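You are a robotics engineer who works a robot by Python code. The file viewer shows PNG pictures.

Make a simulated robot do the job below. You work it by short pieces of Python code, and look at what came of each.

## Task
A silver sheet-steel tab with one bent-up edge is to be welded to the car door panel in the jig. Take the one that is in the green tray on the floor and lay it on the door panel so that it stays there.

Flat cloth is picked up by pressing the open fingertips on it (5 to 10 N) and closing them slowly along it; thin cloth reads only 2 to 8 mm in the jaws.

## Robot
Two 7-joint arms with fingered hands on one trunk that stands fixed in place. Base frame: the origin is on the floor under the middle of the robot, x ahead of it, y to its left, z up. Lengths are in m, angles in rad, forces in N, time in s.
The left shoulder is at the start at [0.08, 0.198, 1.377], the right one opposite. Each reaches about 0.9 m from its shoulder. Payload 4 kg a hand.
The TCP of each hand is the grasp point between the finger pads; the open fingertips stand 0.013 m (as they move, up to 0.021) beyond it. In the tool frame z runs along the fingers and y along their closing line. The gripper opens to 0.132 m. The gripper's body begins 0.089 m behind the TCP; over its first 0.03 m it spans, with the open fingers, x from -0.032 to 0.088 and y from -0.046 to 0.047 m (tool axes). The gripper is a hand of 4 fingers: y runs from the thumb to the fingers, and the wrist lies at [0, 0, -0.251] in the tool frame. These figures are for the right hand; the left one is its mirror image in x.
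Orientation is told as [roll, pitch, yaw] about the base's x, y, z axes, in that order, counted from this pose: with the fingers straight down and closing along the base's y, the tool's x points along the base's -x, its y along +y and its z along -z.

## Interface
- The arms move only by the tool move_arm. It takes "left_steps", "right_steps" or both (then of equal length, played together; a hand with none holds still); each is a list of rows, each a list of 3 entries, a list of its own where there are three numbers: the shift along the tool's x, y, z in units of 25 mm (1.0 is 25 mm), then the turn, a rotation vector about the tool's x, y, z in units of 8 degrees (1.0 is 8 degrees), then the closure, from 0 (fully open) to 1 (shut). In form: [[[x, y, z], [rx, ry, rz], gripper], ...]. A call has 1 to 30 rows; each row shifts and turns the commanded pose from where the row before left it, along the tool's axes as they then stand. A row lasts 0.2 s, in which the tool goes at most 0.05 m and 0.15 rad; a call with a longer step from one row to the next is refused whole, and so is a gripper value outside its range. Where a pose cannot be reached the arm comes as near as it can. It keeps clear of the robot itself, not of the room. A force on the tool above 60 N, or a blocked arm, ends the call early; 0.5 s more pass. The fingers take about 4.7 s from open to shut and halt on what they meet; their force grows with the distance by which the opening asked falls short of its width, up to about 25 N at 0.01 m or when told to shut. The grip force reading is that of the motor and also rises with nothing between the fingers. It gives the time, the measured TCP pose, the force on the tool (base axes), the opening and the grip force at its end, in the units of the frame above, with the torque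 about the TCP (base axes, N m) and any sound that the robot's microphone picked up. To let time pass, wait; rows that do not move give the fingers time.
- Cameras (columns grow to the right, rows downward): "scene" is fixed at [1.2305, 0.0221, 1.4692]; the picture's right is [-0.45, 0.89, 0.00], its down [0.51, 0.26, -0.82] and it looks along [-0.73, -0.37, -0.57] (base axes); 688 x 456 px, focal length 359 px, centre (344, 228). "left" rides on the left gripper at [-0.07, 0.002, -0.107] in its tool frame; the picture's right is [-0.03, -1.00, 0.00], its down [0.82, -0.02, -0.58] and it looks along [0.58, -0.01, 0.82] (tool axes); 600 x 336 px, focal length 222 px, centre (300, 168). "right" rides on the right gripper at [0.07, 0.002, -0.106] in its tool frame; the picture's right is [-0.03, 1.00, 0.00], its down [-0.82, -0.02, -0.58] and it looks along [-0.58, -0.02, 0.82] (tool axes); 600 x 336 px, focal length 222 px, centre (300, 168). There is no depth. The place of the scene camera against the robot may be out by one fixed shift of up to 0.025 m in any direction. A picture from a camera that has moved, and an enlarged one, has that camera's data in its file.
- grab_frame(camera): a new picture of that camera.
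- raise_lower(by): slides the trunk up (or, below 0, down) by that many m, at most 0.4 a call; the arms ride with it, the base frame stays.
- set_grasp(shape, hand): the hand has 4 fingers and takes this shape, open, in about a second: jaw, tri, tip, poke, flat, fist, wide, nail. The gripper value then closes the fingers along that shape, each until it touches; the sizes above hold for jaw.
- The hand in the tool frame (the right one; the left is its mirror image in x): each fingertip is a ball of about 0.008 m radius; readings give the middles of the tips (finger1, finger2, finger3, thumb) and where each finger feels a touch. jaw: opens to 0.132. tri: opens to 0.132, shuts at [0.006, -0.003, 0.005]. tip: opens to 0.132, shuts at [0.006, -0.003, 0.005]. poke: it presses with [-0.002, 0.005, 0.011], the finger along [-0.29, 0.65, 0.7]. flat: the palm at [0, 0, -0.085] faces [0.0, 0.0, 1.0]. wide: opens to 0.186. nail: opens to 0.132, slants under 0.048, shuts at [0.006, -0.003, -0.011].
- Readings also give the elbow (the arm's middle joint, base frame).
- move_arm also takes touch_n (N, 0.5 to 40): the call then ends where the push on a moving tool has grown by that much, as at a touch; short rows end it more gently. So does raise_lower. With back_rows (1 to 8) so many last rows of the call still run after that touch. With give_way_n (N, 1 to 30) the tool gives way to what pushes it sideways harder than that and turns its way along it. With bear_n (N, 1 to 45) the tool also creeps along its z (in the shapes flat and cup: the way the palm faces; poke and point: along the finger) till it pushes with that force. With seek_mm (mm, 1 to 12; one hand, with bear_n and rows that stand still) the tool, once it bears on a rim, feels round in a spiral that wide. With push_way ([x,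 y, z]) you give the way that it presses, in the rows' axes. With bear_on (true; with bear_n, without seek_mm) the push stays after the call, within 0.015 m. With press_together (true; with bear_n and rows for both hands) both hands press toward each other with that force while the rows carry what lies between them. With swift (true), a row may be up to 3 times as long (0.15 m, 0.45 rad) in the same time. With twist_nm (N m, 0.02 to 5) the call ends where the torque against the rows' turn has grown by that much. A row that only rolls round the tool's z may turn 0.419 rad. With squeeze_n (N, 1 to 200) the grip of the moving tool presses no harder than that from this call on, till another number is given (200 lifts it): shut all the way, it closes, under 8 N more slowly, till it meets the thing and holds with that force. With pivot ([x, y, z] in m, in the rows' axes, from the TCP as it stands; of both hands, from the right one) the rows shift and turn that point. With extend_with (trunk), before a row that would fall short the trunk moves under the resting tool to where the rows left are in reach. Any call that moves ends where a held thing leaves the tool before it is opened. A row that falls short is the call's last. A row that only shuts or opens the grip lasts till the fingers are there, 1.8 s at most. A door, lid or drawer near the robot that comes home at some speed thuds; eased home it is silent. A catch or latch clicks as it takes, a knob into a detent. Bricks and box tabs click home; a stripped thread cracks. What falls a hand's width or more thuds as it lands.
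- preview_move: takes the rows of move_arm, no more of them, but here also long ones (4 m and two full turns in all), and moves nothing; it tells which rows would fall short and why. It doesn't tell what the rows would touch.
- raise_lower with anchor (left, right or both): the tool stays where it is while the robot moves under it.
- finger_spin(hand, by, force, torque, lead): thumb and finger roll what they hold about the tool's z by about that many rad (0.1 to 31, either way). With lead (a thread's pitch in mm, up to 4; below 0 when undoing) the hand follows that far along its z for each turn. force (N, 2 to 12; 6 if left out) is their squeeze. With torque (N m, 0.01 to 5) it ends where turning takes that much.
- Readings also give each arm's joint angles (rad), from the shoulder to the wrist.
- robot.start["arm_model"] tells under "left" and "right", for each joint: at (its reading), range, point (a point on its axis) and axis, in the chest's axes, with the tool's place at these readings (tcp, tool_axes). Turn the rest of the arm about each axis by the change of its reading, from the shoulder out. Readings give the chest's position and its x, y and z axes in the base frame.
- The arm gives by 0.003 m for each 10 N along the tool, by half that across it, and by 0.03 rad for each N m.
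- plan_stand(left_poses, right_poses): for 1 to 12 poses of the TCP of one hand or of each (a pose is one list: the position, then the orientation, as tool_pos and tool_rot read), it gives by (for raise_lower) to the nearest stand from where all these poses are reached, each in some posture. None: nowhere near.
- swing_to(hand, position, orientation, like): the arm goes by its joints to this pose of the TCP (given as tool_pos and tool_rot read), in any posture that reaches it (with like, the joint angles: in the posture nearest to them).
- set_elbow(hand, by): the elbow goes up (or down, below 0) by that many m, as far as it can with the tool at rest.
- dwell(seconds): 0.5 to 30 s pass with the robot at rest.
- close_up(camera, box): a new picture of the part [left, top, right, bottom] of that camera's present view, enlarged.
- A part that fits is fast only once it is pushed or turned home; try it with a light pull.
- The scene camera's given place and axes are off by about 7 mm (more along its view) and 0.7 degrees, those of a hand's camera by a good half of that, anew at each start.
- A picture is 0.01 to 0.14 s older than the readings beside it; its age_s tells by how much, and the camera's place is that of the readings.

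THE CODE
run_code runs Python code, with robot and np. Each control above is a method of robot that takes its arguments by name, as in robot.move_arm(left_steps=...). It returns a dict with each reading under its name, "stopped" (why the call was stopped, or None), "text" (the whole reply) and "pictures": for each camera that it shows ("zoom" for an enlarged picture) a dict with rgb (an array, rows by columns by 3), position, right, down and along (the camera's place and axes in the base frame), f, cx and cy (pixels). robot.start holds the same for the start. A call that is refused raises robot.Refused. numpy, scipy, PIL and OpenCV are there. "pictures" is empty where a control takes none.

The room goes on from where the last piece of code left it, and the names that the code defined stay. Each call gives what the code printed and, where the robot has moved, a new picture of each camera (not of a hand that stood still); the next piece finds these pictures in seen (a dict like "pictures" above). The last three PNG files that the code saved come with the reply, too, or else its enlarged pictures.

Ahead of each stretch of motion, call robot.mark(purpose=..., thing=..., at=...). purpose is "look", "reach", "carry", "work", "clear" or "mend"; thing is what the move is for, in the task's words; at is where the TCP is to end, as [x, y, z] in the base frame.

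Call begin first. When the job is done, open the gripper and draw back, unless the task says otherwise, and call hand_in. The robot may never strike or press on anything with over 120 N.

Request:
begin()

```text
The code runs in /workdir/runs/start0.
time_s: 0.0
left_tool_pos: [0.6353, -0.0382, 1.1712]
left_tool_rot: [0.0, 0.001, 0.001]
left_ft_force: [0.1, 0.1, 0.2]
left_moment: [0.01, -0.04, -0.01]
left_gripper_width: 0.1319
left_grip_force: 0.0
left_shape: jaw
left_fingertips: [[-0.0178, 0.074, 0.0055], [0.0185, 0.0743, 0.0052], [0.0177, -0.0738, 0.0054], [-0.0172, -0.074, 0.0047]]
left_joint angles: [-0.403, 0.988, 0.649, 0.36, 2.035, 2.649, -2.272]
left_elbow: [0.3604, 0.0803, 1.3344]
right_tool_pos: [0.6828, -0.1981, 1.1034]
right_tool_rot: [0.001, 0.0, 0.0]
right_ft_force: [-0.2, -1.1, 0.0]
right_moment: [0.05, -0.01, -0.01]
right_gripper_width: 0.1316
right_grip_force: 0.1
right_shape: jaw
right_fingertips: [[0.0179, 0.074, 0.0049], [-0.0186, 0.0741, 0.0045], [-0.018, -0.0748, 0.0059], [0.0178, -0.0742, 0.0052]]
right_joint angles: [0.0, 1.096, -0.072, 1.042, 1.838, 2.871, 0.267]
right_elbow: [0.3934, -0.1981, 1.2437]
trunk travel left (down, up): [-0.786, 0.054]
chest position: [0.0059, -0.0015, 1.3762]
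chest axes: [[1.0, 0.0, -0.0039], [0.0, 1.0, 0.0008], [0.0039, -0.0008, 1.0]]
at 0 s; pictures: scene, right, left
```

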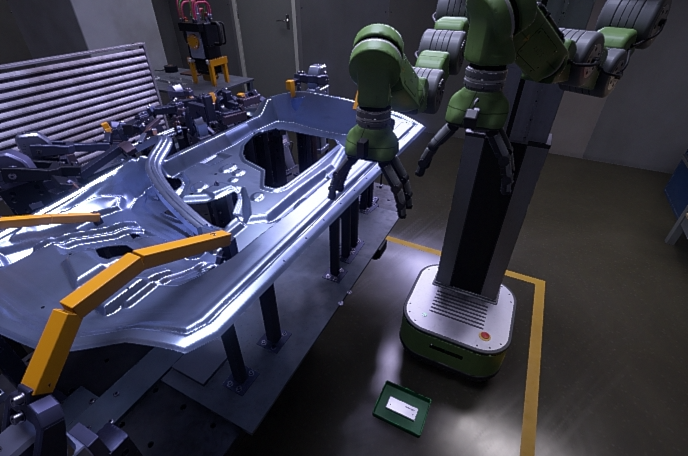

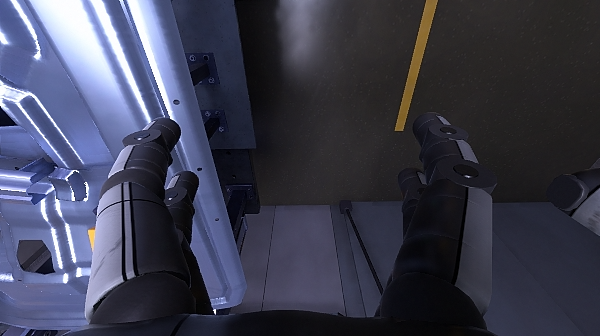

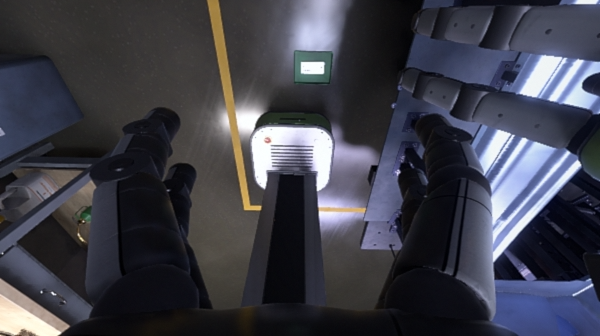

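```python
print(robot.start.keys())
for k,v in robot.start['pictures'].items():
    print(k, {a:(b if a!='rgb' else b.shape) for a,b in v.items()})
print(robot.start['arm_model'])
a=robot.close_up(camera='scene',box=[360,370,450,445])
b=robot.close_up(camera='left',box=[280,40,350,95])
print(a['text'])
```

```text
dict_keys(['stopped', 'text', 'time_s', 'left_tool_pos', 'left_tool_rot', 'left_ft_force', 'left_moment', 'left_gripper_width', 'left_grip_force', 'left_shape', 'left_fingertips', 'left_joint angles', 'left_elbow', 'right_tool_pos', 'right_tool_rot', 'right_ft_force', 'right_moment', 'right_gripper_width', 'right_grip_force', 'right_shape', 'right_fingertips', 'right_joint angles', 'right_elbow', 'trunk travel left (down, up)', 'chest position', 'chest axes', 'pictures', 'arm_model'])
scene {'position': array([1.2305, 0.0221, 1.4692]), 'right': array([-0.4474,  0.8943,  0.    ]), 'down': array([ 0.513 ,  0.2566, -0.8192]), 'along': array([-0.7326, -0.3665, -0.5736]), 'f': 358.6, 'cx': 344.0, 'cy': 228.0, 'age_s': 0.053, 'rgb': (456, 688, 3)}
right {'position': array([ 0.613 , -0.196 ,  1.2113]), 'right': array([2.630e-02, 9.997e-01, 7.000e-04]), 'down': array([ 0.817 , -0.0219,  0.5762]), 'along': array([ 0.5759, -0.0147, -0.8173]), 'f': 222.5, 'cx': 300.0, 'cy': 168.0, 'age_s': 0.024, 'rgb': (336, 600, 3)}
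left {'position': array([ 0.7051, -0.0363,  1.2759]), 'right': array([ 0.025 , -0.9997, -0.001 ]), 'down': array([-0.8165, -0.021 ,  0.577 ]), 'along': array([-0.5768, -0.0135, -0.8168]), 'f': 222.5, 'cx': 300.0, 'cy': 168.0, 'age_s': 0.039, 'rgb': (336, 600, 3)}
{'left': {'at': [-0.40369, 0.98873, 0.64891, 0.35919, 2.03488, 2.64993, -2.27312], 'range': [[-1.8675, 1.8675], [-1.15192, 2.16421], [-0.45379, 1.65806], [0.03491, 2.56563], [-2.86234, 2.86234], [-2.86234, 2.86234], [-3.00197, 3.00197]], 'point': [[0.0742, 0.1987, 0.1003], [0.0746, 0.1987, 0.0003], [0.2039, 0.1435, -0.0915], [0.3556, 0.0786, -0.0437], [0.4511, 0.0378, -0.0357], [0.6245, -0.0363, 0.0507], [0.6249, -0.0364, -0.0193]], 'axis': [[-0.0039, 0.0008, 1.0], [-0.3929, -0.9196, -0.0008], [-0.3929, -0.9196, -0.0008], [-0.3929, -0.9196, -0.0008], [-0.8358, 0.3574, -0.4168], [-0.5628, 0.6614, 0.4957], [-0.0067, 0.001, 1.0]], 'slides': [False, False, False, False, False, False, False], 'tcp': [0.6262, -0.0366, -0.2006], 'tool_axes': [[-1.0, -0.0001, -0.0067], [-0.0001, 1.0, -0.001], [0.0067, -0.001, -1.0]]}, 'right': {'at': [0.0, 1.09589, -0.07103, 1.04109, 1.83766, 2.87019, 0.26686], 'range': [[-1.8675, 1.8675], [-1.15192, 2.16421], [-0.45379, 1.65806], [0.03491, 2.56563], [-2.86234, 2.86234], [-2.86234, 2.86234], [-3.00197, 3.00197]], 'point': [[0.0742, -0.1963, 0.1007], [0.0746, -0.1964, 0.0006], [0.2242, -0.1965, -0.0756], [0.3867, -0.1965, -0.1313], [0.4897, -0.1965, -0.1162], [0.6718, -0.1964, -0.0169], [0.6724, -0.1964, -0.0869]], 'axis': [[0.0039, -0.0008, -1.0], [0.0001, -1.0, 0.0008], [0.0001, -1.0, 0.0008], [0.0001, -1.0, 0.0008], [0.878, 0.0004, 0.4788], [0.839, 0.228, -0.4941], [0.0074, -0.0005, -1.0]], 'slides': [False, False, False, False, False, False, False], 'tcp': [0.6737, -0.1965, -0.2682],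 'tool_axes': [[-1.0, 0.0002, -0.0074], [0.0002, 1.0, -0.0005], [0.0074, -0.0005, -1.0]]}}
6.08 times; it has an f, cx and cy of its own
at 0 s; pictures: 002_zoom.png, 003_zoom.png
```

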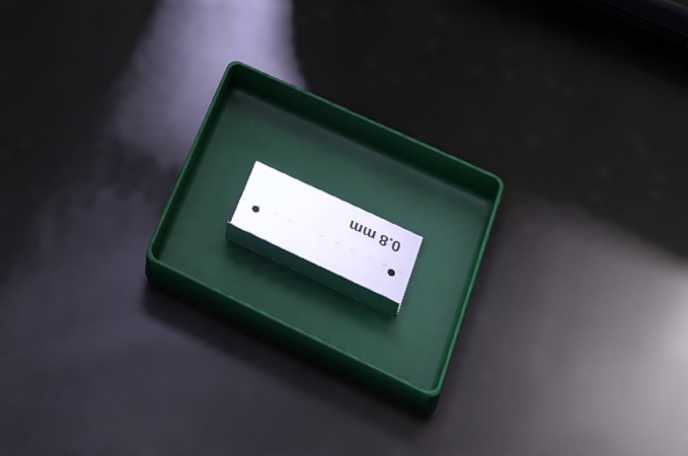

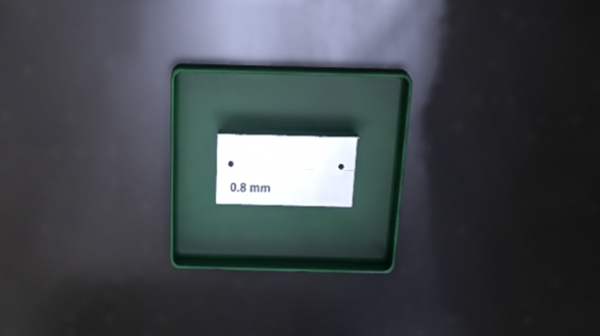

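```python
from PIL import Image
from scipy.spatial.transform import Rotation as Rot
def ray(p,u,v):
    d=p['along']+p['right']*(u-p['cx'])/p['f']+p['down']*(v-p['cy'])/p['f']
    return np.array(p['position']),d/np.linalg.norm(d)
def onz(p,u,v,z):
    o,d=ray(p,u,v); return o+d*(z-o[2])/d[2]
def proj(p,X):
    d=np.array(X)-p['position']; z=d@p['along']
    return np.array([p['cx']+p['f']*(d@p['right'])/z,p['cy']+p['f']*(d@p['down'])/z])
def tri(*obs):
    A=np.zeros((3,3));b=np.zeros(3);rs=[]
    for p,u,v in obs:
        o,d=ray(p,u,v);M=np.eye(3)-np.outer(d,d);A+=M;b+=M@o;rs.append((o,M))
    X=np.linalg.solve(A,b)
    return X,[round(float(np.linalg.norm(M@(X-o))),4) for o,M in rs]
np.set_printoptions(precision=4,suppress=True)
A=a['pictures']['zoom'];B=b['pictures']['zoom']
for n,pa,pb in [('flat corner -y',(257,161),(352,207)),('flat corner +y',(423,238),(216,203)),('hole -y',(256,209),(341,166.5)),('hole+y',(391,272),(230.5,163.5)),('flange top -y',(227,222),(358,136)),('flange top +y',(398,303),(218,132)),('tray1',(234,63),(393,272)),('tray2',(503,180),(171,267)),('tray3',(436,396),(173,67)),('tray4',(147,256),(411,71))]:
    print(n,tri((A,*pa),(B,*pb)), onz(A,*pa,0.005), onz(B,*pb,0.005))
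S0=robot.start['pictures']
c=robot.close_up(camera='scene',box=[0,150,300,380])
d=robot.close_up(camera='scene',box=[140,70,440,300])
e=robot.close_up(camera='right',box=[0,0,300,336])
```

```text
flat corner -y (array([ 0.4556, -0.1585,  0.1183]), [0.0019, 0.0019]) [ 0.3906 -0.1757  0.005 ] [ 0.431  -0.1683  0.005 ]
flat corner +y (array([ 0.4555, -0.0485,  0.1168]), [0.0011, 0.0011]) [ 0.3916 -0.0555  0.005 ] [ 0.4313 -0.0484  0.005 ]
hole -y (array([ 0.4853, -0.1476,  0.1176]), [0.0022, 0.0022]) [ 0.4234 -0.1642  0.005 ] [ 0.4638 -0.1559  0.005 ]
hole+y (array([ 0.4853, -0.0595,  0.1172]), [0.0015, 0.0015]) [ 0.4236 -0.0678  0.005 ] [ 0.4638 -0.0601  0.005 ]
flange top -y (array([ 0.5107, -0.158 ,  0.1348]), [0.0029, 0.0029]) [ 0.4409 -0.1787  0.005 ] [ 0.4884 -0.1685  0.005 ]
flange top +y (array([ 0.5106, -0.0488,  0.1338]), [0.0016, 0.0016]) [ 0.4414 -0.0574  0.005 ] [ 0.4885 -0.0485  0.005 ]
tray1 (array([ 0.4119, -0.1931,  0.1411]), [0.0016, 0.0016]) [ 0.328  -0.2169  0.005 ] [ 0.3766 -0.2102  0.005 ]
tray2 (array([ 0.4116, -0.0132,  0.1422]), [0.0009, 0.0009]) [ 0.3271 -0.0178  0.005 ] [ 0.3759 -0.0093  0.005 ]
tray3 (array([ 0.5549, -0.0132,  0.1381]), [0.0008, 0.0008]) [ 0.4874 -0.0176  0.005 ] [ 0.5372 -0.0096  0.005 ]
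tray4 (array([ 0.5575, -0.1926,  0.144 ]), [0.003, 0.003]) [ 0.487  -0.2186  0.005 ] [ 0.5392 -0.2084  0.005 ]
at 0 s; pictures: 004_zoom.png, 005_zoom.png, 006_zoom.png
```

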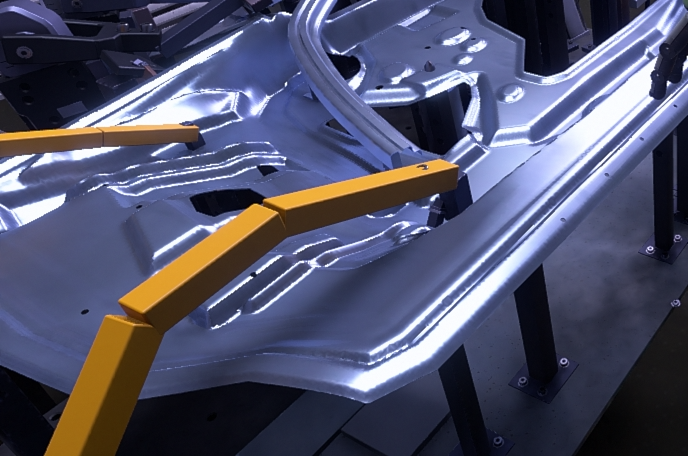

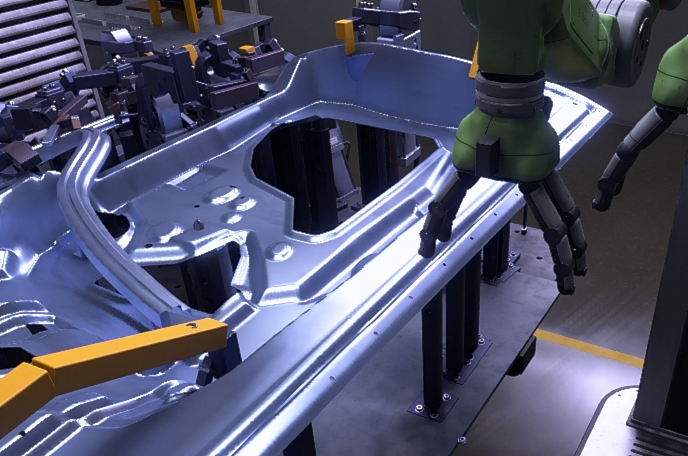

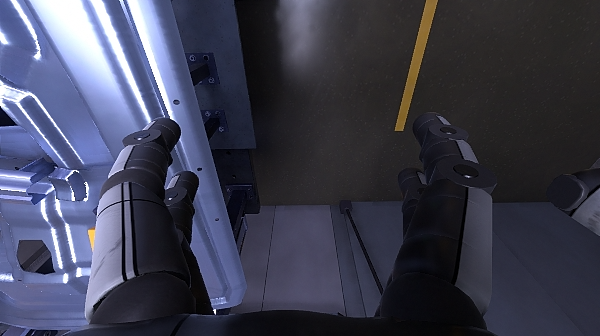

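```python
Z={}
def cu(name,cam,box):
    r=robot.close_up(camera=cam,box=box);Z[name]=r['pictures']['zoom'];return Z[name]
def show(name,gam=0.7,sc=1.5):
    im=Z[name]['rgb'].astype(float)/255
    im=Image.fromarray((255*im**gam).astype(np.uint8))
    im=im.resize((int(im.width*sc),int(im.height*sc)),Image.LANCZOS) if sc!=1 else im
    im.save(name+'.png')
cu('r1','right',[0,0,300,168]);cu('r2','right',[0,168,300,336]);cu('l1','left',[330,20,600,280])
for n in ['r1','r2','l1']: show(n,0.8,2)
```

```text
at 0 s; pictures: r1.png, r2.png, l1.png
```

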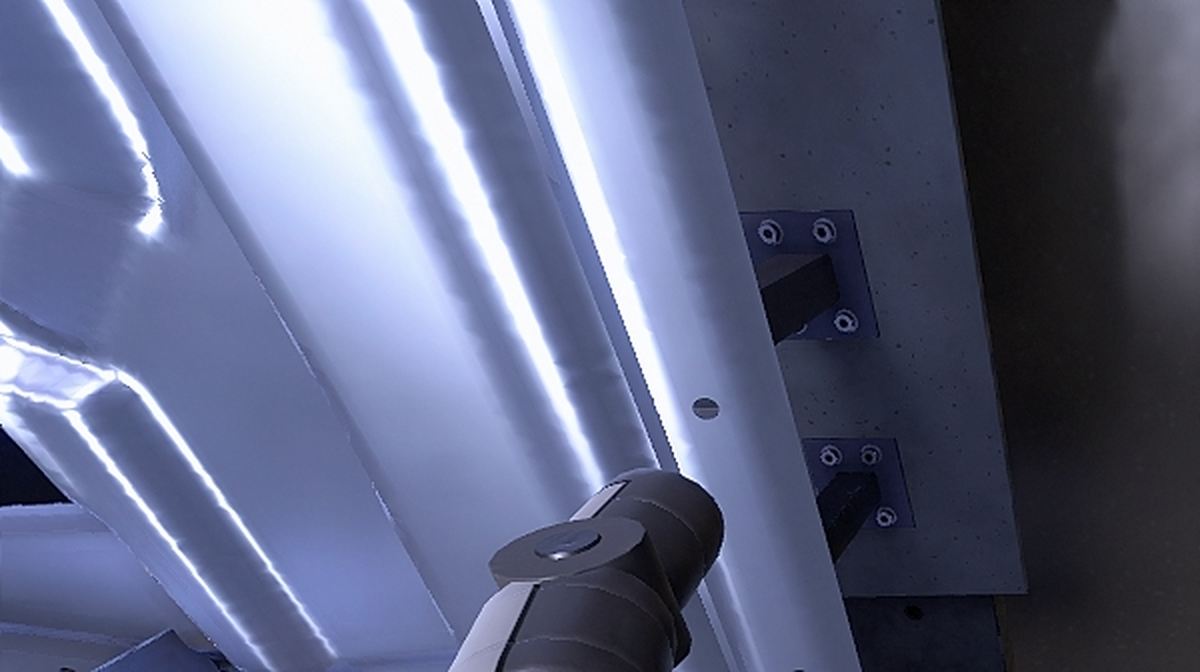

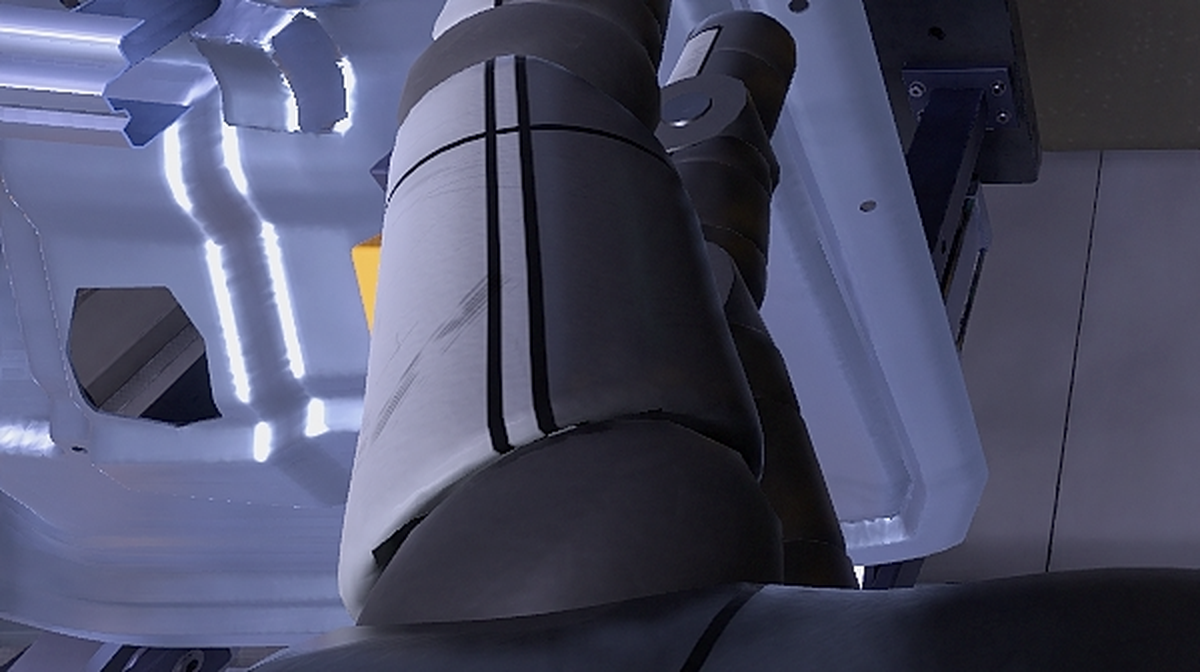

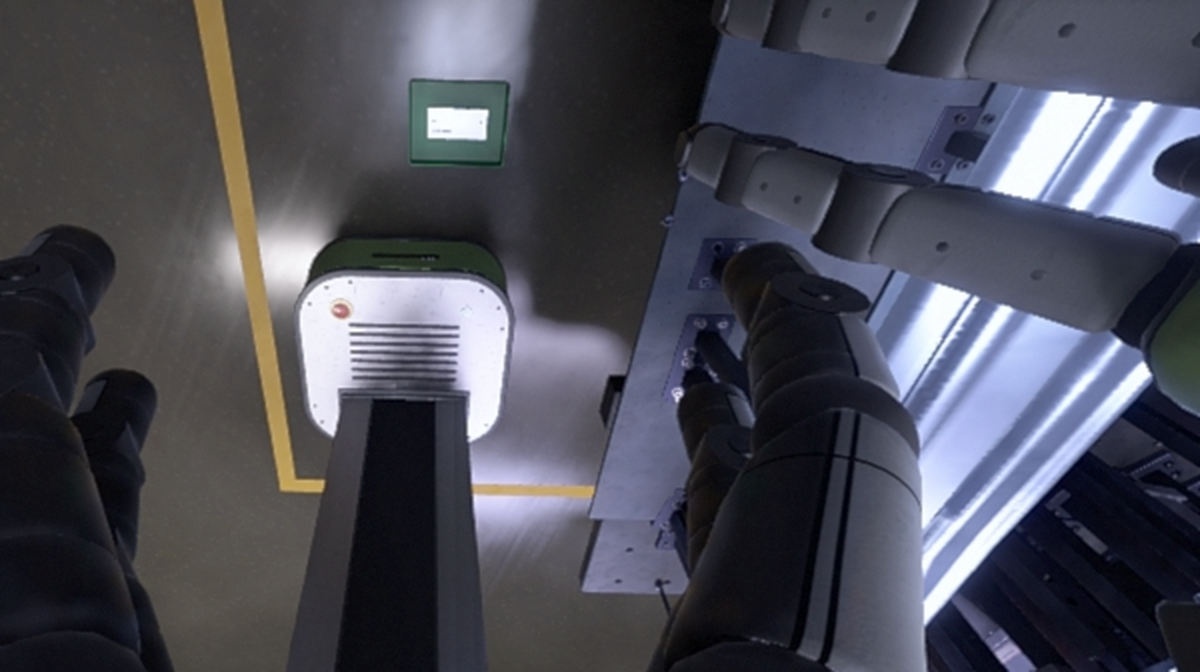

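```python
cu('s1','scene',[160,230,340,360]);cu('s2','scene',[190,160,360,273]);cu('s3','scene',[280,80,440,230])
for n in ['s1','s2','s3']: show(n,0.8,2)
```

```text
at 0 s; pictures: s1.png, s2.png, s3.png
```

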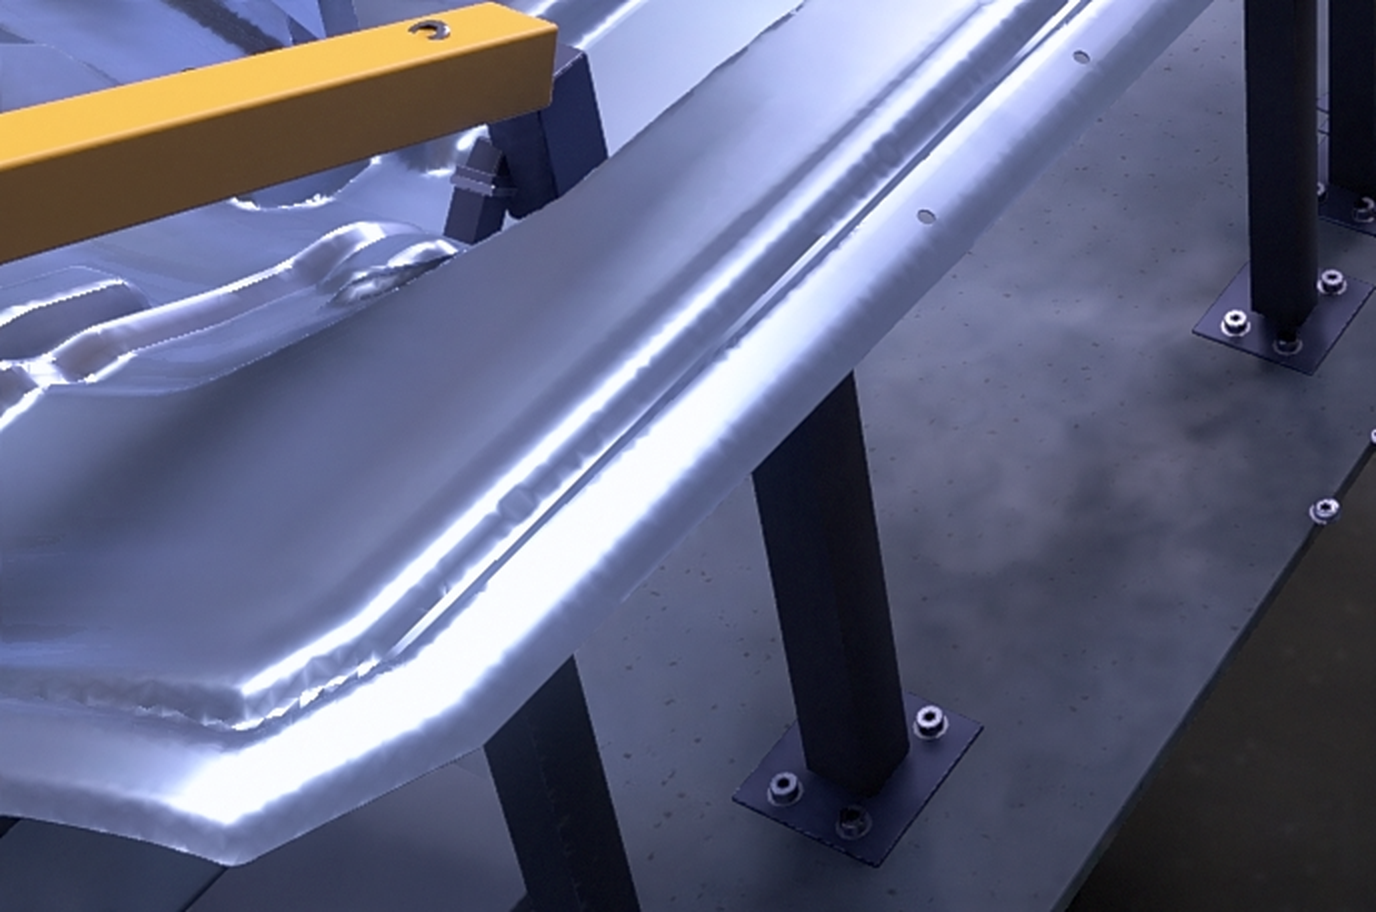

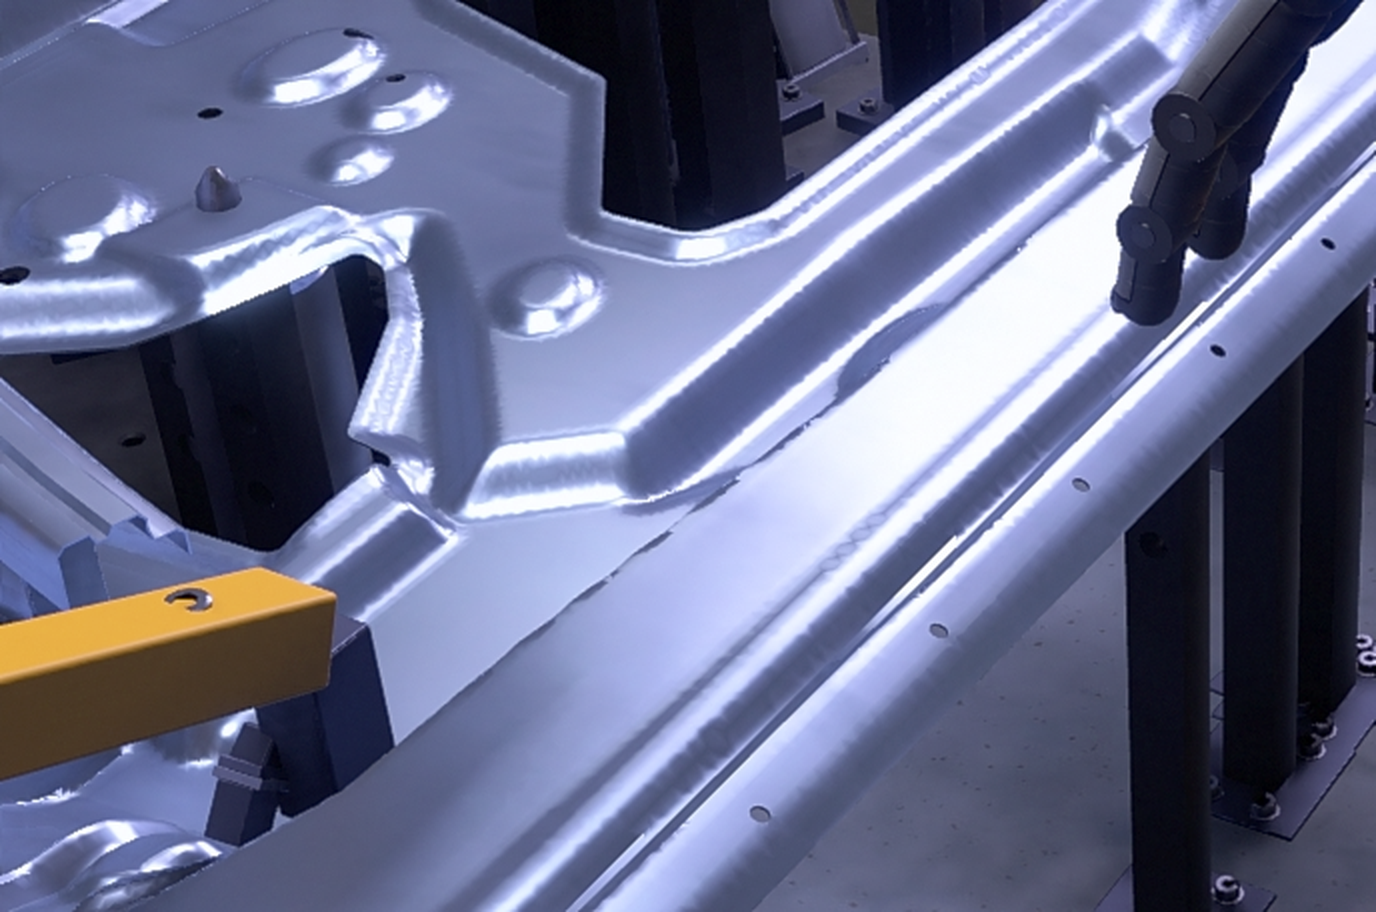

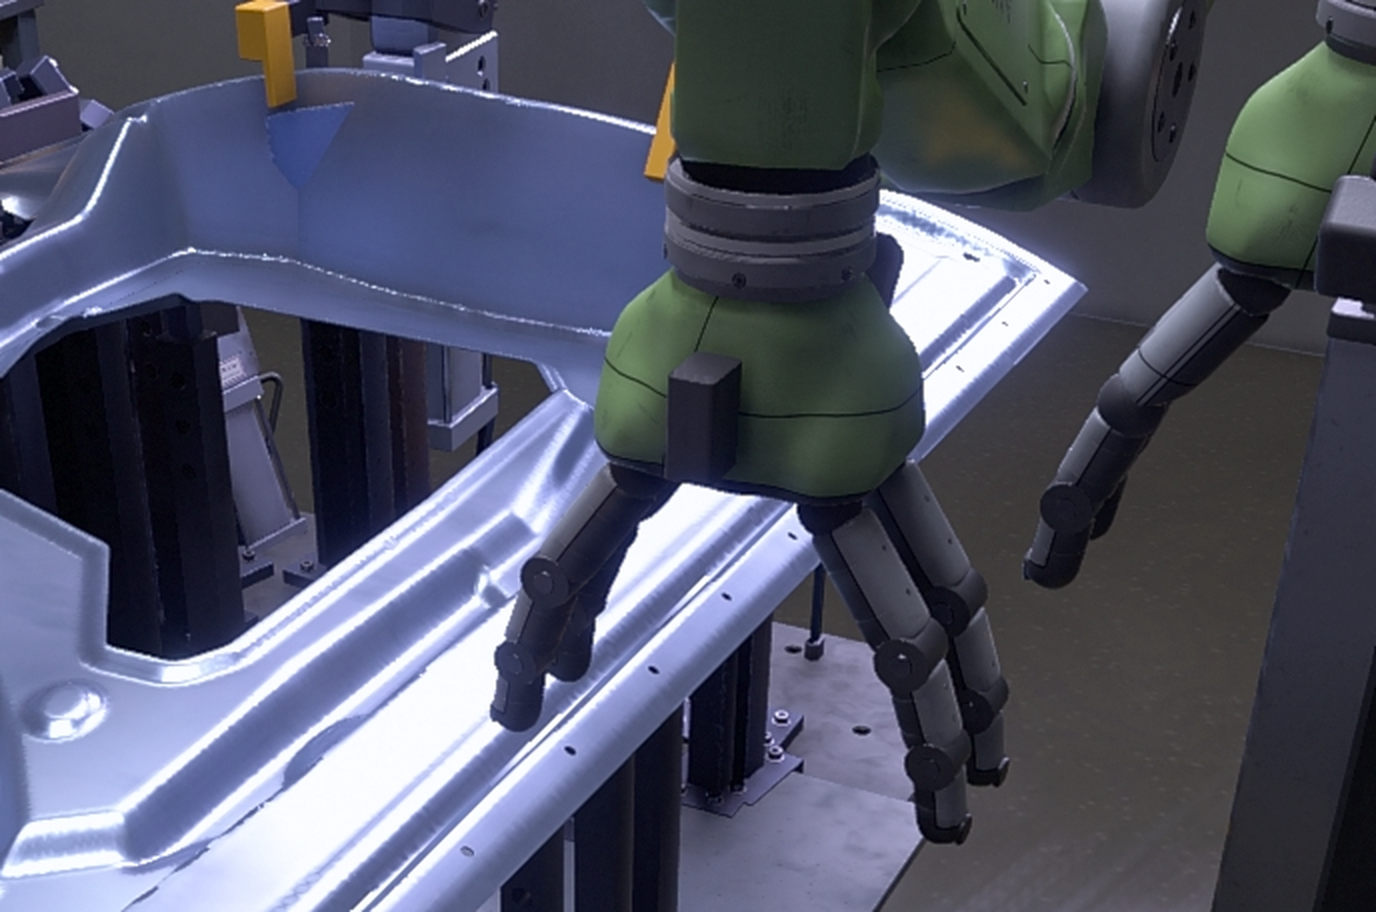

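```python
def O(n,u,v,sc=2): return (Z[n],u/sc,v/sc)
hs=[(760,814),(938,631),(1080,485),(1217,350),(1328,243)]
for nm,ro in [('h1',O('r2',868,206)),('h2',O('r2',797,5)),('h3',O('r1',706,408))]:
    for h in hs: print(nm,h,tri(ro,O('s2',*h)))
print('corner',tri(O('r2',965,540),O('s1',235,865)))
print('kink',tri(O('r2',988,470),O('s1',485,745)))
print('plate1',tri(O('r1',853,210),O('s1',983,725)),tri(O('r1',879,337),O('s1',878,866)))
print('orange tip',tri(O('r2',353,247),O('s2',262,568)))
print('crease',tri(O('r1',120,372),O('s2',455,535)))
print('crease2',tri(O('r1',150,235),O('s2',630,500)))
# fingertips in scene
def Rm(rot): return Rot.from_euler('xyz',rot).as_matrix()@np.diag([-1,1,-1.])
s=robot.start
for h in ['right','left']:
    for t in s[h+'_fingertips']:
        X=np.array(s[h+'_tool_pos'])+Rm(s[h+'_tool_rot'])@np.array(t); print(h,X,proj(Z['s3'],X)*2)
```

```text
h1 (760, 814) (array([ 0.818 , -0.3064,  1.0286]), [0.0049, 0.0049])
h1 (938, 631) (array([ 0.7768, -0.283 ,  1.0643]), [0.0023, 0.0023])
h1 (1080, 485) (array([ 0.7439, -0.2642,  1.0928]), [0.0002, 0.0002])
h1 (1217, 350) (array([ 0.7128, -0.2461,  1.1196]), [0.0022, 0.0022])
h1 (1328, 243) (array([ 0.6878, -0.2314,  1.1409]), [0.0044, 0.0044])
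h2 (760, 814) (array([ 0.7764, -0.3367,  0.983 ]), [0.0085, 0.0085])
h2 (938, 631) (array([ 0.741 , -0.3049,  1.0312]), [0.0049, 0.0049])
h2 (1080, 485) (array([ 0.7136, -0.2804,  1.0685]), [0.0021, 0.0021])
h2 (1217, 350) (array([ 0.6886, -0.2574,  1.1025]), [0.0009, 0.0009])
h2 (1328, 243) (array([ 0.669 , -0.2393,  1.1289]), [0.0035, 0.0035])
h3 (760, 814) (array([ 0.7132, -0.3817,  0.9141]), [0.0144, 0.0144])
h3 (938, 631) (array([ 0.6891, -0.3361,  0.9835]), [0.0091, 0.0091])
h3 (1080, 485) (array([ 0.6714, -0.3025,  1.0346]), [0.0051, 0.0051])
h3 (1217, 350) (array([ 0.6559, -0.2724,  1.0794]), [0.0011, 0.0011])
h3 (1328, 243) (array([ 0.6442, -0.2495,  1.1131]), [0.0021, 0.0021])
corner (array([ 1.0474, -0.3194,  1.0237]), [0.0054, 0.0054])
kink (array([ 0.9975, -0.301 ,  1.0167]), [0.0043, 0.0043])
plate1 (array([ 0.6898, -0.4113,  0.6175]), [0.006, 0.006]) (array([ 0.7639, -0.4131,  0.6144]), [0.0051, 0.0051])
orange tip (array([ 0.8153, -0.4547,  1.0457]), [0.008, 0.008])
crease (array([ 0.6826, -0.5199,  0.9532]), [0.0082, 0.0082])
crease2 (array([ 0.6466, -0.4797,  0.9576]), [0.0076, 0.0076])
right [ 0.6649 -0.1241  1.0986] [982.5968 822.7597]
right [ 0.7014 -0.124   1.099 ] [944.611  881.0285]
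right [ 0.7008 -0.2729  1.0974] [508.3677 768.0528]
right [ 0.665  -0.2723  1.0981] [560.333  716.9269]
left [0.653  0.0358 1.1657] [1587.1628  737.4952]
left [0.6167 0.0361 1.166 ] [1602.8645  678.0233]
left [ 0.6177 -0.112   1.1658] [1091.0598  574.5961]
left [ 0.6526 -0.1122  1.1665] [1057.9294  619.9838]
at 0 s; pictures: none, as the robot has not moved
```

```python
cu('s4','scene',[320,150,435,226]);cu('s5','scene',[440,250,560,350]);cu('l2','left',[230,110,380,220])
for n in ['s4','s5','l2']: show(n,0.7,2)
```

```text
at 0 s; pictures: s4.png, s5.png, l2.png
```

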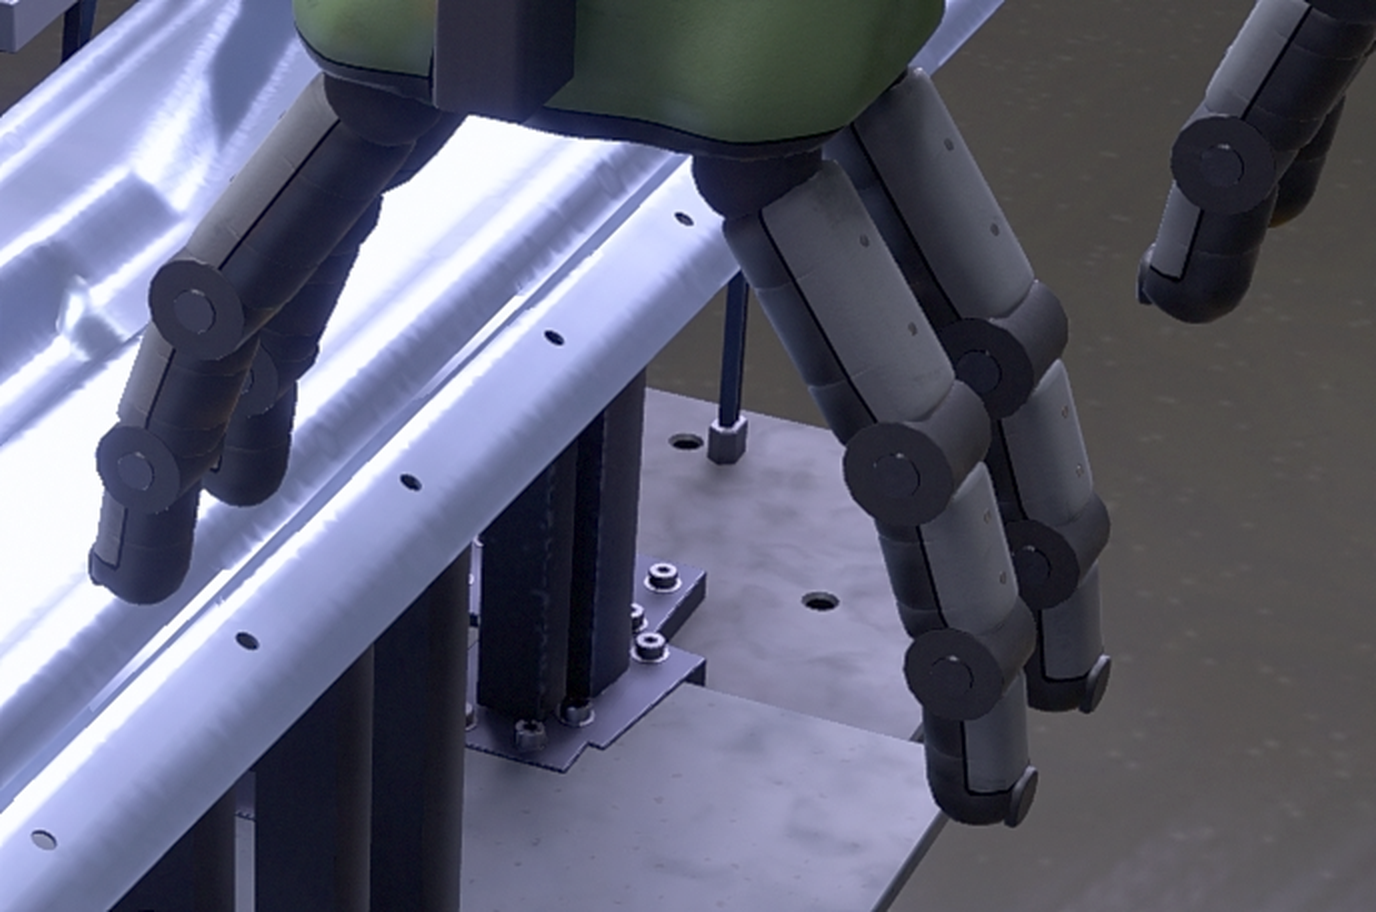

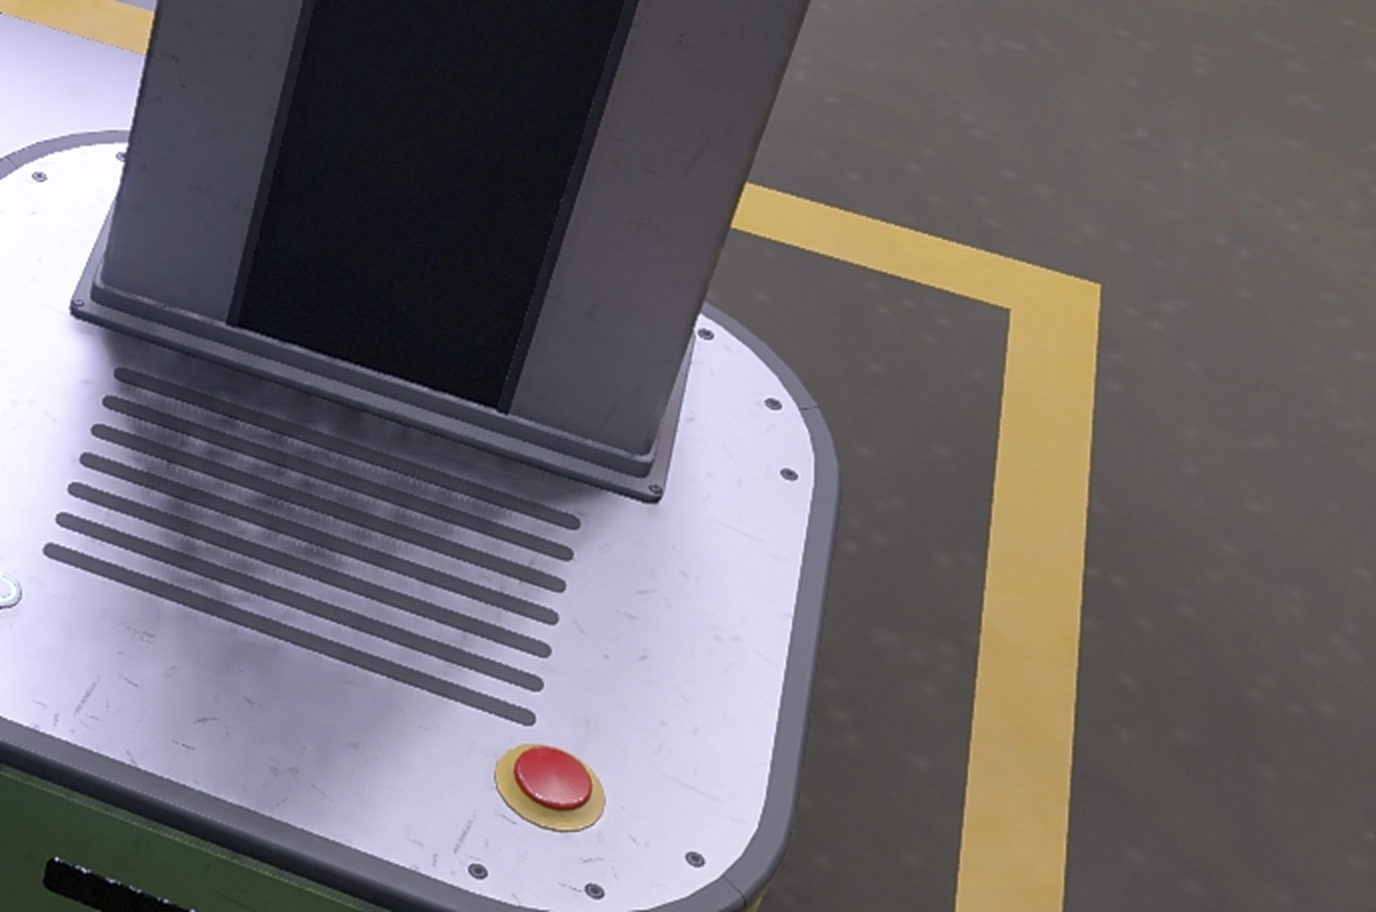

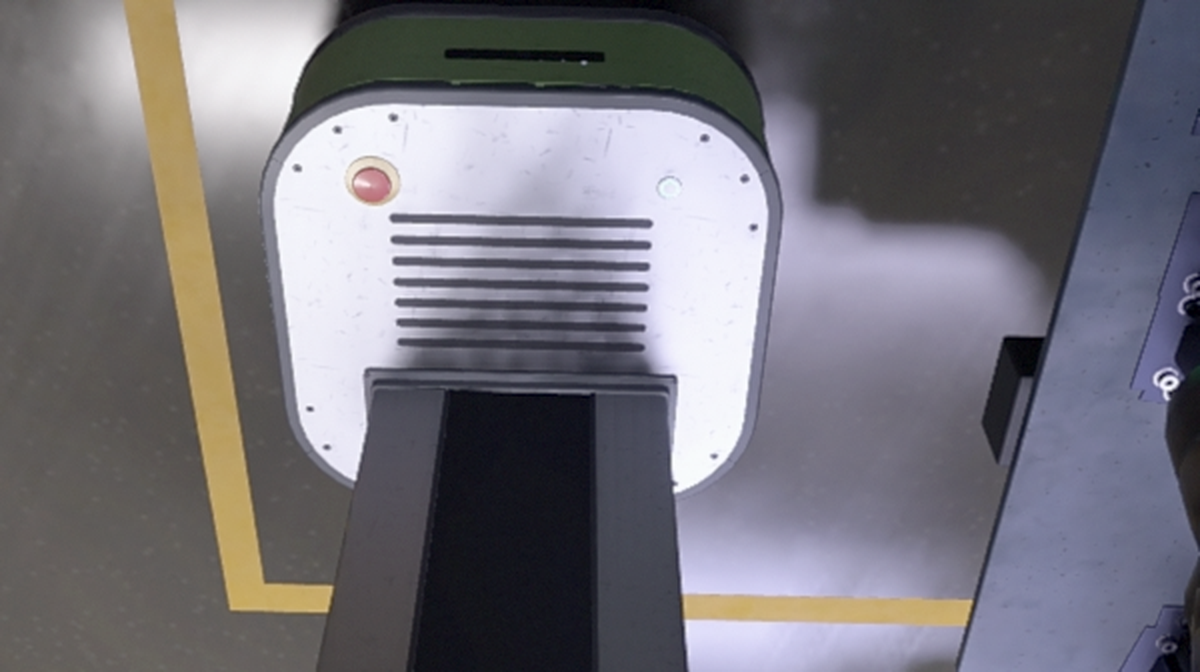

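```python
from scipy.optimize import least_squares
Z['sA']=A;Z['lB']=B
def camof(n): return {'s':0,'r':1,'l':2}[n[0]]
def corr(p,c):  # c: 6 params in camera axes
    M=np.stack([p['right'],p['down'],p['along']],1)
    M2=M@Rot.from_rotvec(c[3:]).as_matrix()
    q=dict(p);q['position']=np.array(p['position'])+M@c[:3];q['right'],q['down'],q['along']=M2.T
    return q
known=[((0.7014,-0.124,1.099),('s4',975/2,778/2)),((0.6649,-0.1241,1.0986),('s4',1058/2,668/2)),((0.7008,-0.2729,1.0974),('s4',143/2,560/2)),((0.665,-0.2723,1.0981),('s4',245/2,465/2)),((0.6526,-0.1122,1.1665),('s4',1197/2,275/2))]
def h(n,u,v): return (n,u/2,v/2)
pts={
'tabA':([('sA',257,161),('lB',352,207)],0.004),'tabB':([('sA',423,238),('lB',216,203)],0.004),
'holeA':([('sA',256,209),('lB',341,166.5)],0.004),'holeB':([('sA',391,272),('lB',230.5,163.5)],0.004),
'flA':([('sA',227,222),('lB',358,136)],None),'flB':([('sA',398,303),('lB',218,132)],None),
'yo':([h('s5',1101,285),h('l2',230,610)],0.0),'yi':([h('s5',1010,309),h('l2',264,583)],0.0),
'b1':([h('s5',478,871),h('l2',393,118)],None),'b2':([h('s5',595,891),h('l2',337,130)],None),'b3':([h('s5',695,859),h('l2',297,168)],None),
'b4':([h('s5',789,474),h('l2',310,409)],None),'b5':([h('s5',773,404),h('l2',326,447)],None),'b6':([h('s5',39,176),h('l2',714,456)],None),
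'h1':([h('r2',868,206),h('s2',760,814)],None),'h2':([h('r2',797,5),h('s2',938,631)],None),'h3':([h('r1',706,408),h('s2',1080,485)],None),
'p1':([h('r1',853,210),h('s1',983,725)],None),'p2':([h('r1',879,337),h('s1',878,866)],None),
'orange':([h('r2',353,247),h('s2',262,568)],None),
}
names=list(pts)
def solve():
    global CC,PX
    names=list(pts)
    x0=np.concatenate([np.zeros(18)]+[tri(*[(Z[n],u,v) for n,u,v in pts[k][0]])[0] for k in names])
    def res(x):
        C=x[:18].reshape(3,6);r=[]
        r+=list(C[0]/np.array([.015]*3+[.008]*3));r+=list(C[1]/np.array([.003]*3+[.005]*3));r+=list(C[2]/np.array([.003]*3+[.005]*3))
        for X,(n,u,v) in known:
            p=corr(Z[n],C[camof(n)]);r+=list((proj(p,X)-[u,v])/p['f']/0.002)
        for i,k in enumerate(names):
            X=x[18+3*i:21+3*i]
            for n,u,v in pts[k][0]:
                p=corr(Z[n],C[camof(n)]);r+=list((proj(p,X)-[u,v])/p['f']/0.001)
            if pts[k][1] is not None: r.append((X[2]-pts[k][1])/0.003)
        return np.array(r)
    o=least_squares(res,x0);CC=o.x[:18].reshape(3,6);PX={k:o.x[18+3*i:21+3*i] for i,k in enumerate(names)}
    print(o.cost,CC)
    for k in names: print(k,PX[k])
solve()
def P(n): return corr(Z[n],CC[camof(n)])
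def O(n,u,v,sc=2): return (P(n),u/sc,v/sc)
print('corner',tri(O('r2',965,540),O('s1',235,865)))
print('kink',tri(O('r2',988,470),O('s1',485,745)))
print('crease',tri(O('r1',120,372),O('s2',455,535)))
print('crease2',tri(O('r1',150,235),O('s2',630,500)))
for n,pa,pb in [('tray1',(234,63),(393,272)),('tray2',(503,180),(171,267)),('tray3',(436,396),(173,67)),('tray4',(147,256),(411,71))]:
    print(n,tri(O('sA',*pa,1),O('lB',*pb,1)))
```

```text
7.112306256894408 [[ 0.0003  0.0113 -0.0121 -0.0115 -0.0027 -0.0025]
 [ 0.0015 -0.0003 -0.0011 -0.0004 -0.0034 -0.0053]
 [-0.0001  0.0004 -0.0017 -0.0036 -0.0045 -0.0014]]
tabA [ 0.4261 -0.1623  0.0035]
tabB [ 0.4265 -0.0424  0.0037]
holeA [ 0.459  -0.1502  0.004 ]
holeB [ 0.459  -0.0543  0.0044]
flA [ 0.4873 -0.1611  0.0251]
flB [ 0.4877 -0.0427  0.0263]
yo [-0.6346  0.3928 -0.0002]
yi [-0.5834  0.342   0.0001]
b1 [0.2103 0.1034 0.2504]
b2 [0.1984 0.1505 0.2508]
b3 [0.1628 0.1869 0.2523]
b4 [-0.0939  0.1981  0.2534]
b5 [-0.1381  0.1857  0.2559]
b6 [-0.1427 -0.1927  0.2512]
h1 [ 0.8309 -0.3086  1.0149]
h2 [ 0.7506 -0.3087  1.015 ]
h3 [ 0.6763 -0.3081  1.015 ]
p1 [ 0.6941 -0.4231  0.5744]
p2 [ 0.7727 -0.424   0.5751]
orange [ 0.8261 -0.4616  1.0332]
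corner (array([ 1.0653, -0.3191,  1.0141]), [0.0004, 0.0004])
kink (array([ 1.0147, -0.3006,  1.0062]), [0.0005, 0.0005])
crease (array([ 0.6875, -0.5335,  0.9334]), [0.0004, 0.0004])
crease2 (array([ 0.6492, -0.4934,  0.9361]), [0.0007, 0.0007])
tray1 (array([ 0.3763, -0.2008,  0.0225]), [0.0012, 0.0012])
tray2 (array([ 0.3772, -0.0041,  0.0277]), [0.0004, 0.0004])
tray3 (array([ 0.5369, -0.004 ,  0.0353]), [0.0004, 0.0004])
tray4 (array([ 0.5392, -0.1983,  0.0385]), [0.0001, 0.0001])
at 0 s; pictures: none, as the robot has not moved
```

```python
cu('s6','scene',[340,0,540,133]);cu('s7','scene',[488,0,688,133])
for n in ['s6','s7']: show(n,0.6,2)
for z in [1.0,1.015,1.03]: print(onz(*O('s3',1087,289),z))
for uv in [(683,0),(740,212),(848,600)]: print(onz(*O('r1',*uv),1.005))
for uv in [(942,0),(1027,590)]: print(onz(*O('r1',*uv),0.573))
for uv in [(1000,85),(868,325)]: print(onz(*O('l1',*uv),1.005))
for uv in [(1003,338),(982,430)]: print(onz(*O('l2',*uv),0.55))
for X in [(0.08,-0.198,1.377),(0.23,-0.198,1.30),(0.3934,-0.198,1.2437),(0.496,-0.198,1.258)]: print(X,proj(P('s6'),X)*2)
for X in [(0.08,0.198,1.377),(0.21,0.142,1.284),(0.3604,0.0803,1.3344)]: print(X,proj(P('s7'),X)*2)
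```

```text
[-0.0348 -0.2811  1.    ]
[ 0.0063 -0.2711  1.015 ]
[ 0.0474 -0.2611  1.03  ]
[ 0.6032 -0.2916  1.005 ]
[ 0.6385 -0.2924  1.005 ]
[ 0.7325 -0.2935  1.005 ]
[ 0.5879 -0.3454  0.573 ]
[ 0.977  -0.3495  0.573 ]
[ 0.6729 -0.2788  1.005 ]
[ 0.5566 -0.2778  1.005 ]
[ 0.2088 -0.3257  0.55  ]
[ 0.1324 -0.3273  0.55  ]
(0.08, -0.198, 1.377) [836.3313  76.9356]
(0.23, -0.198, 1.3) [711.2099 350.3441]
(0.3934, -0.198, 1.2437) [563.5899 612.0448]
(0.496, -0.198, 1.258) [470.7473 644.0346]
(0.08, 0.198, 1.377) [1003.2474  125.5966]
(0.21, 0.142, 1.284) [723.7949 478.0289]
(0.3604, 0.0803, 1.3344) [575.0217 372.393 ]
at 0 s; pictures: s6.png, s7.png
```

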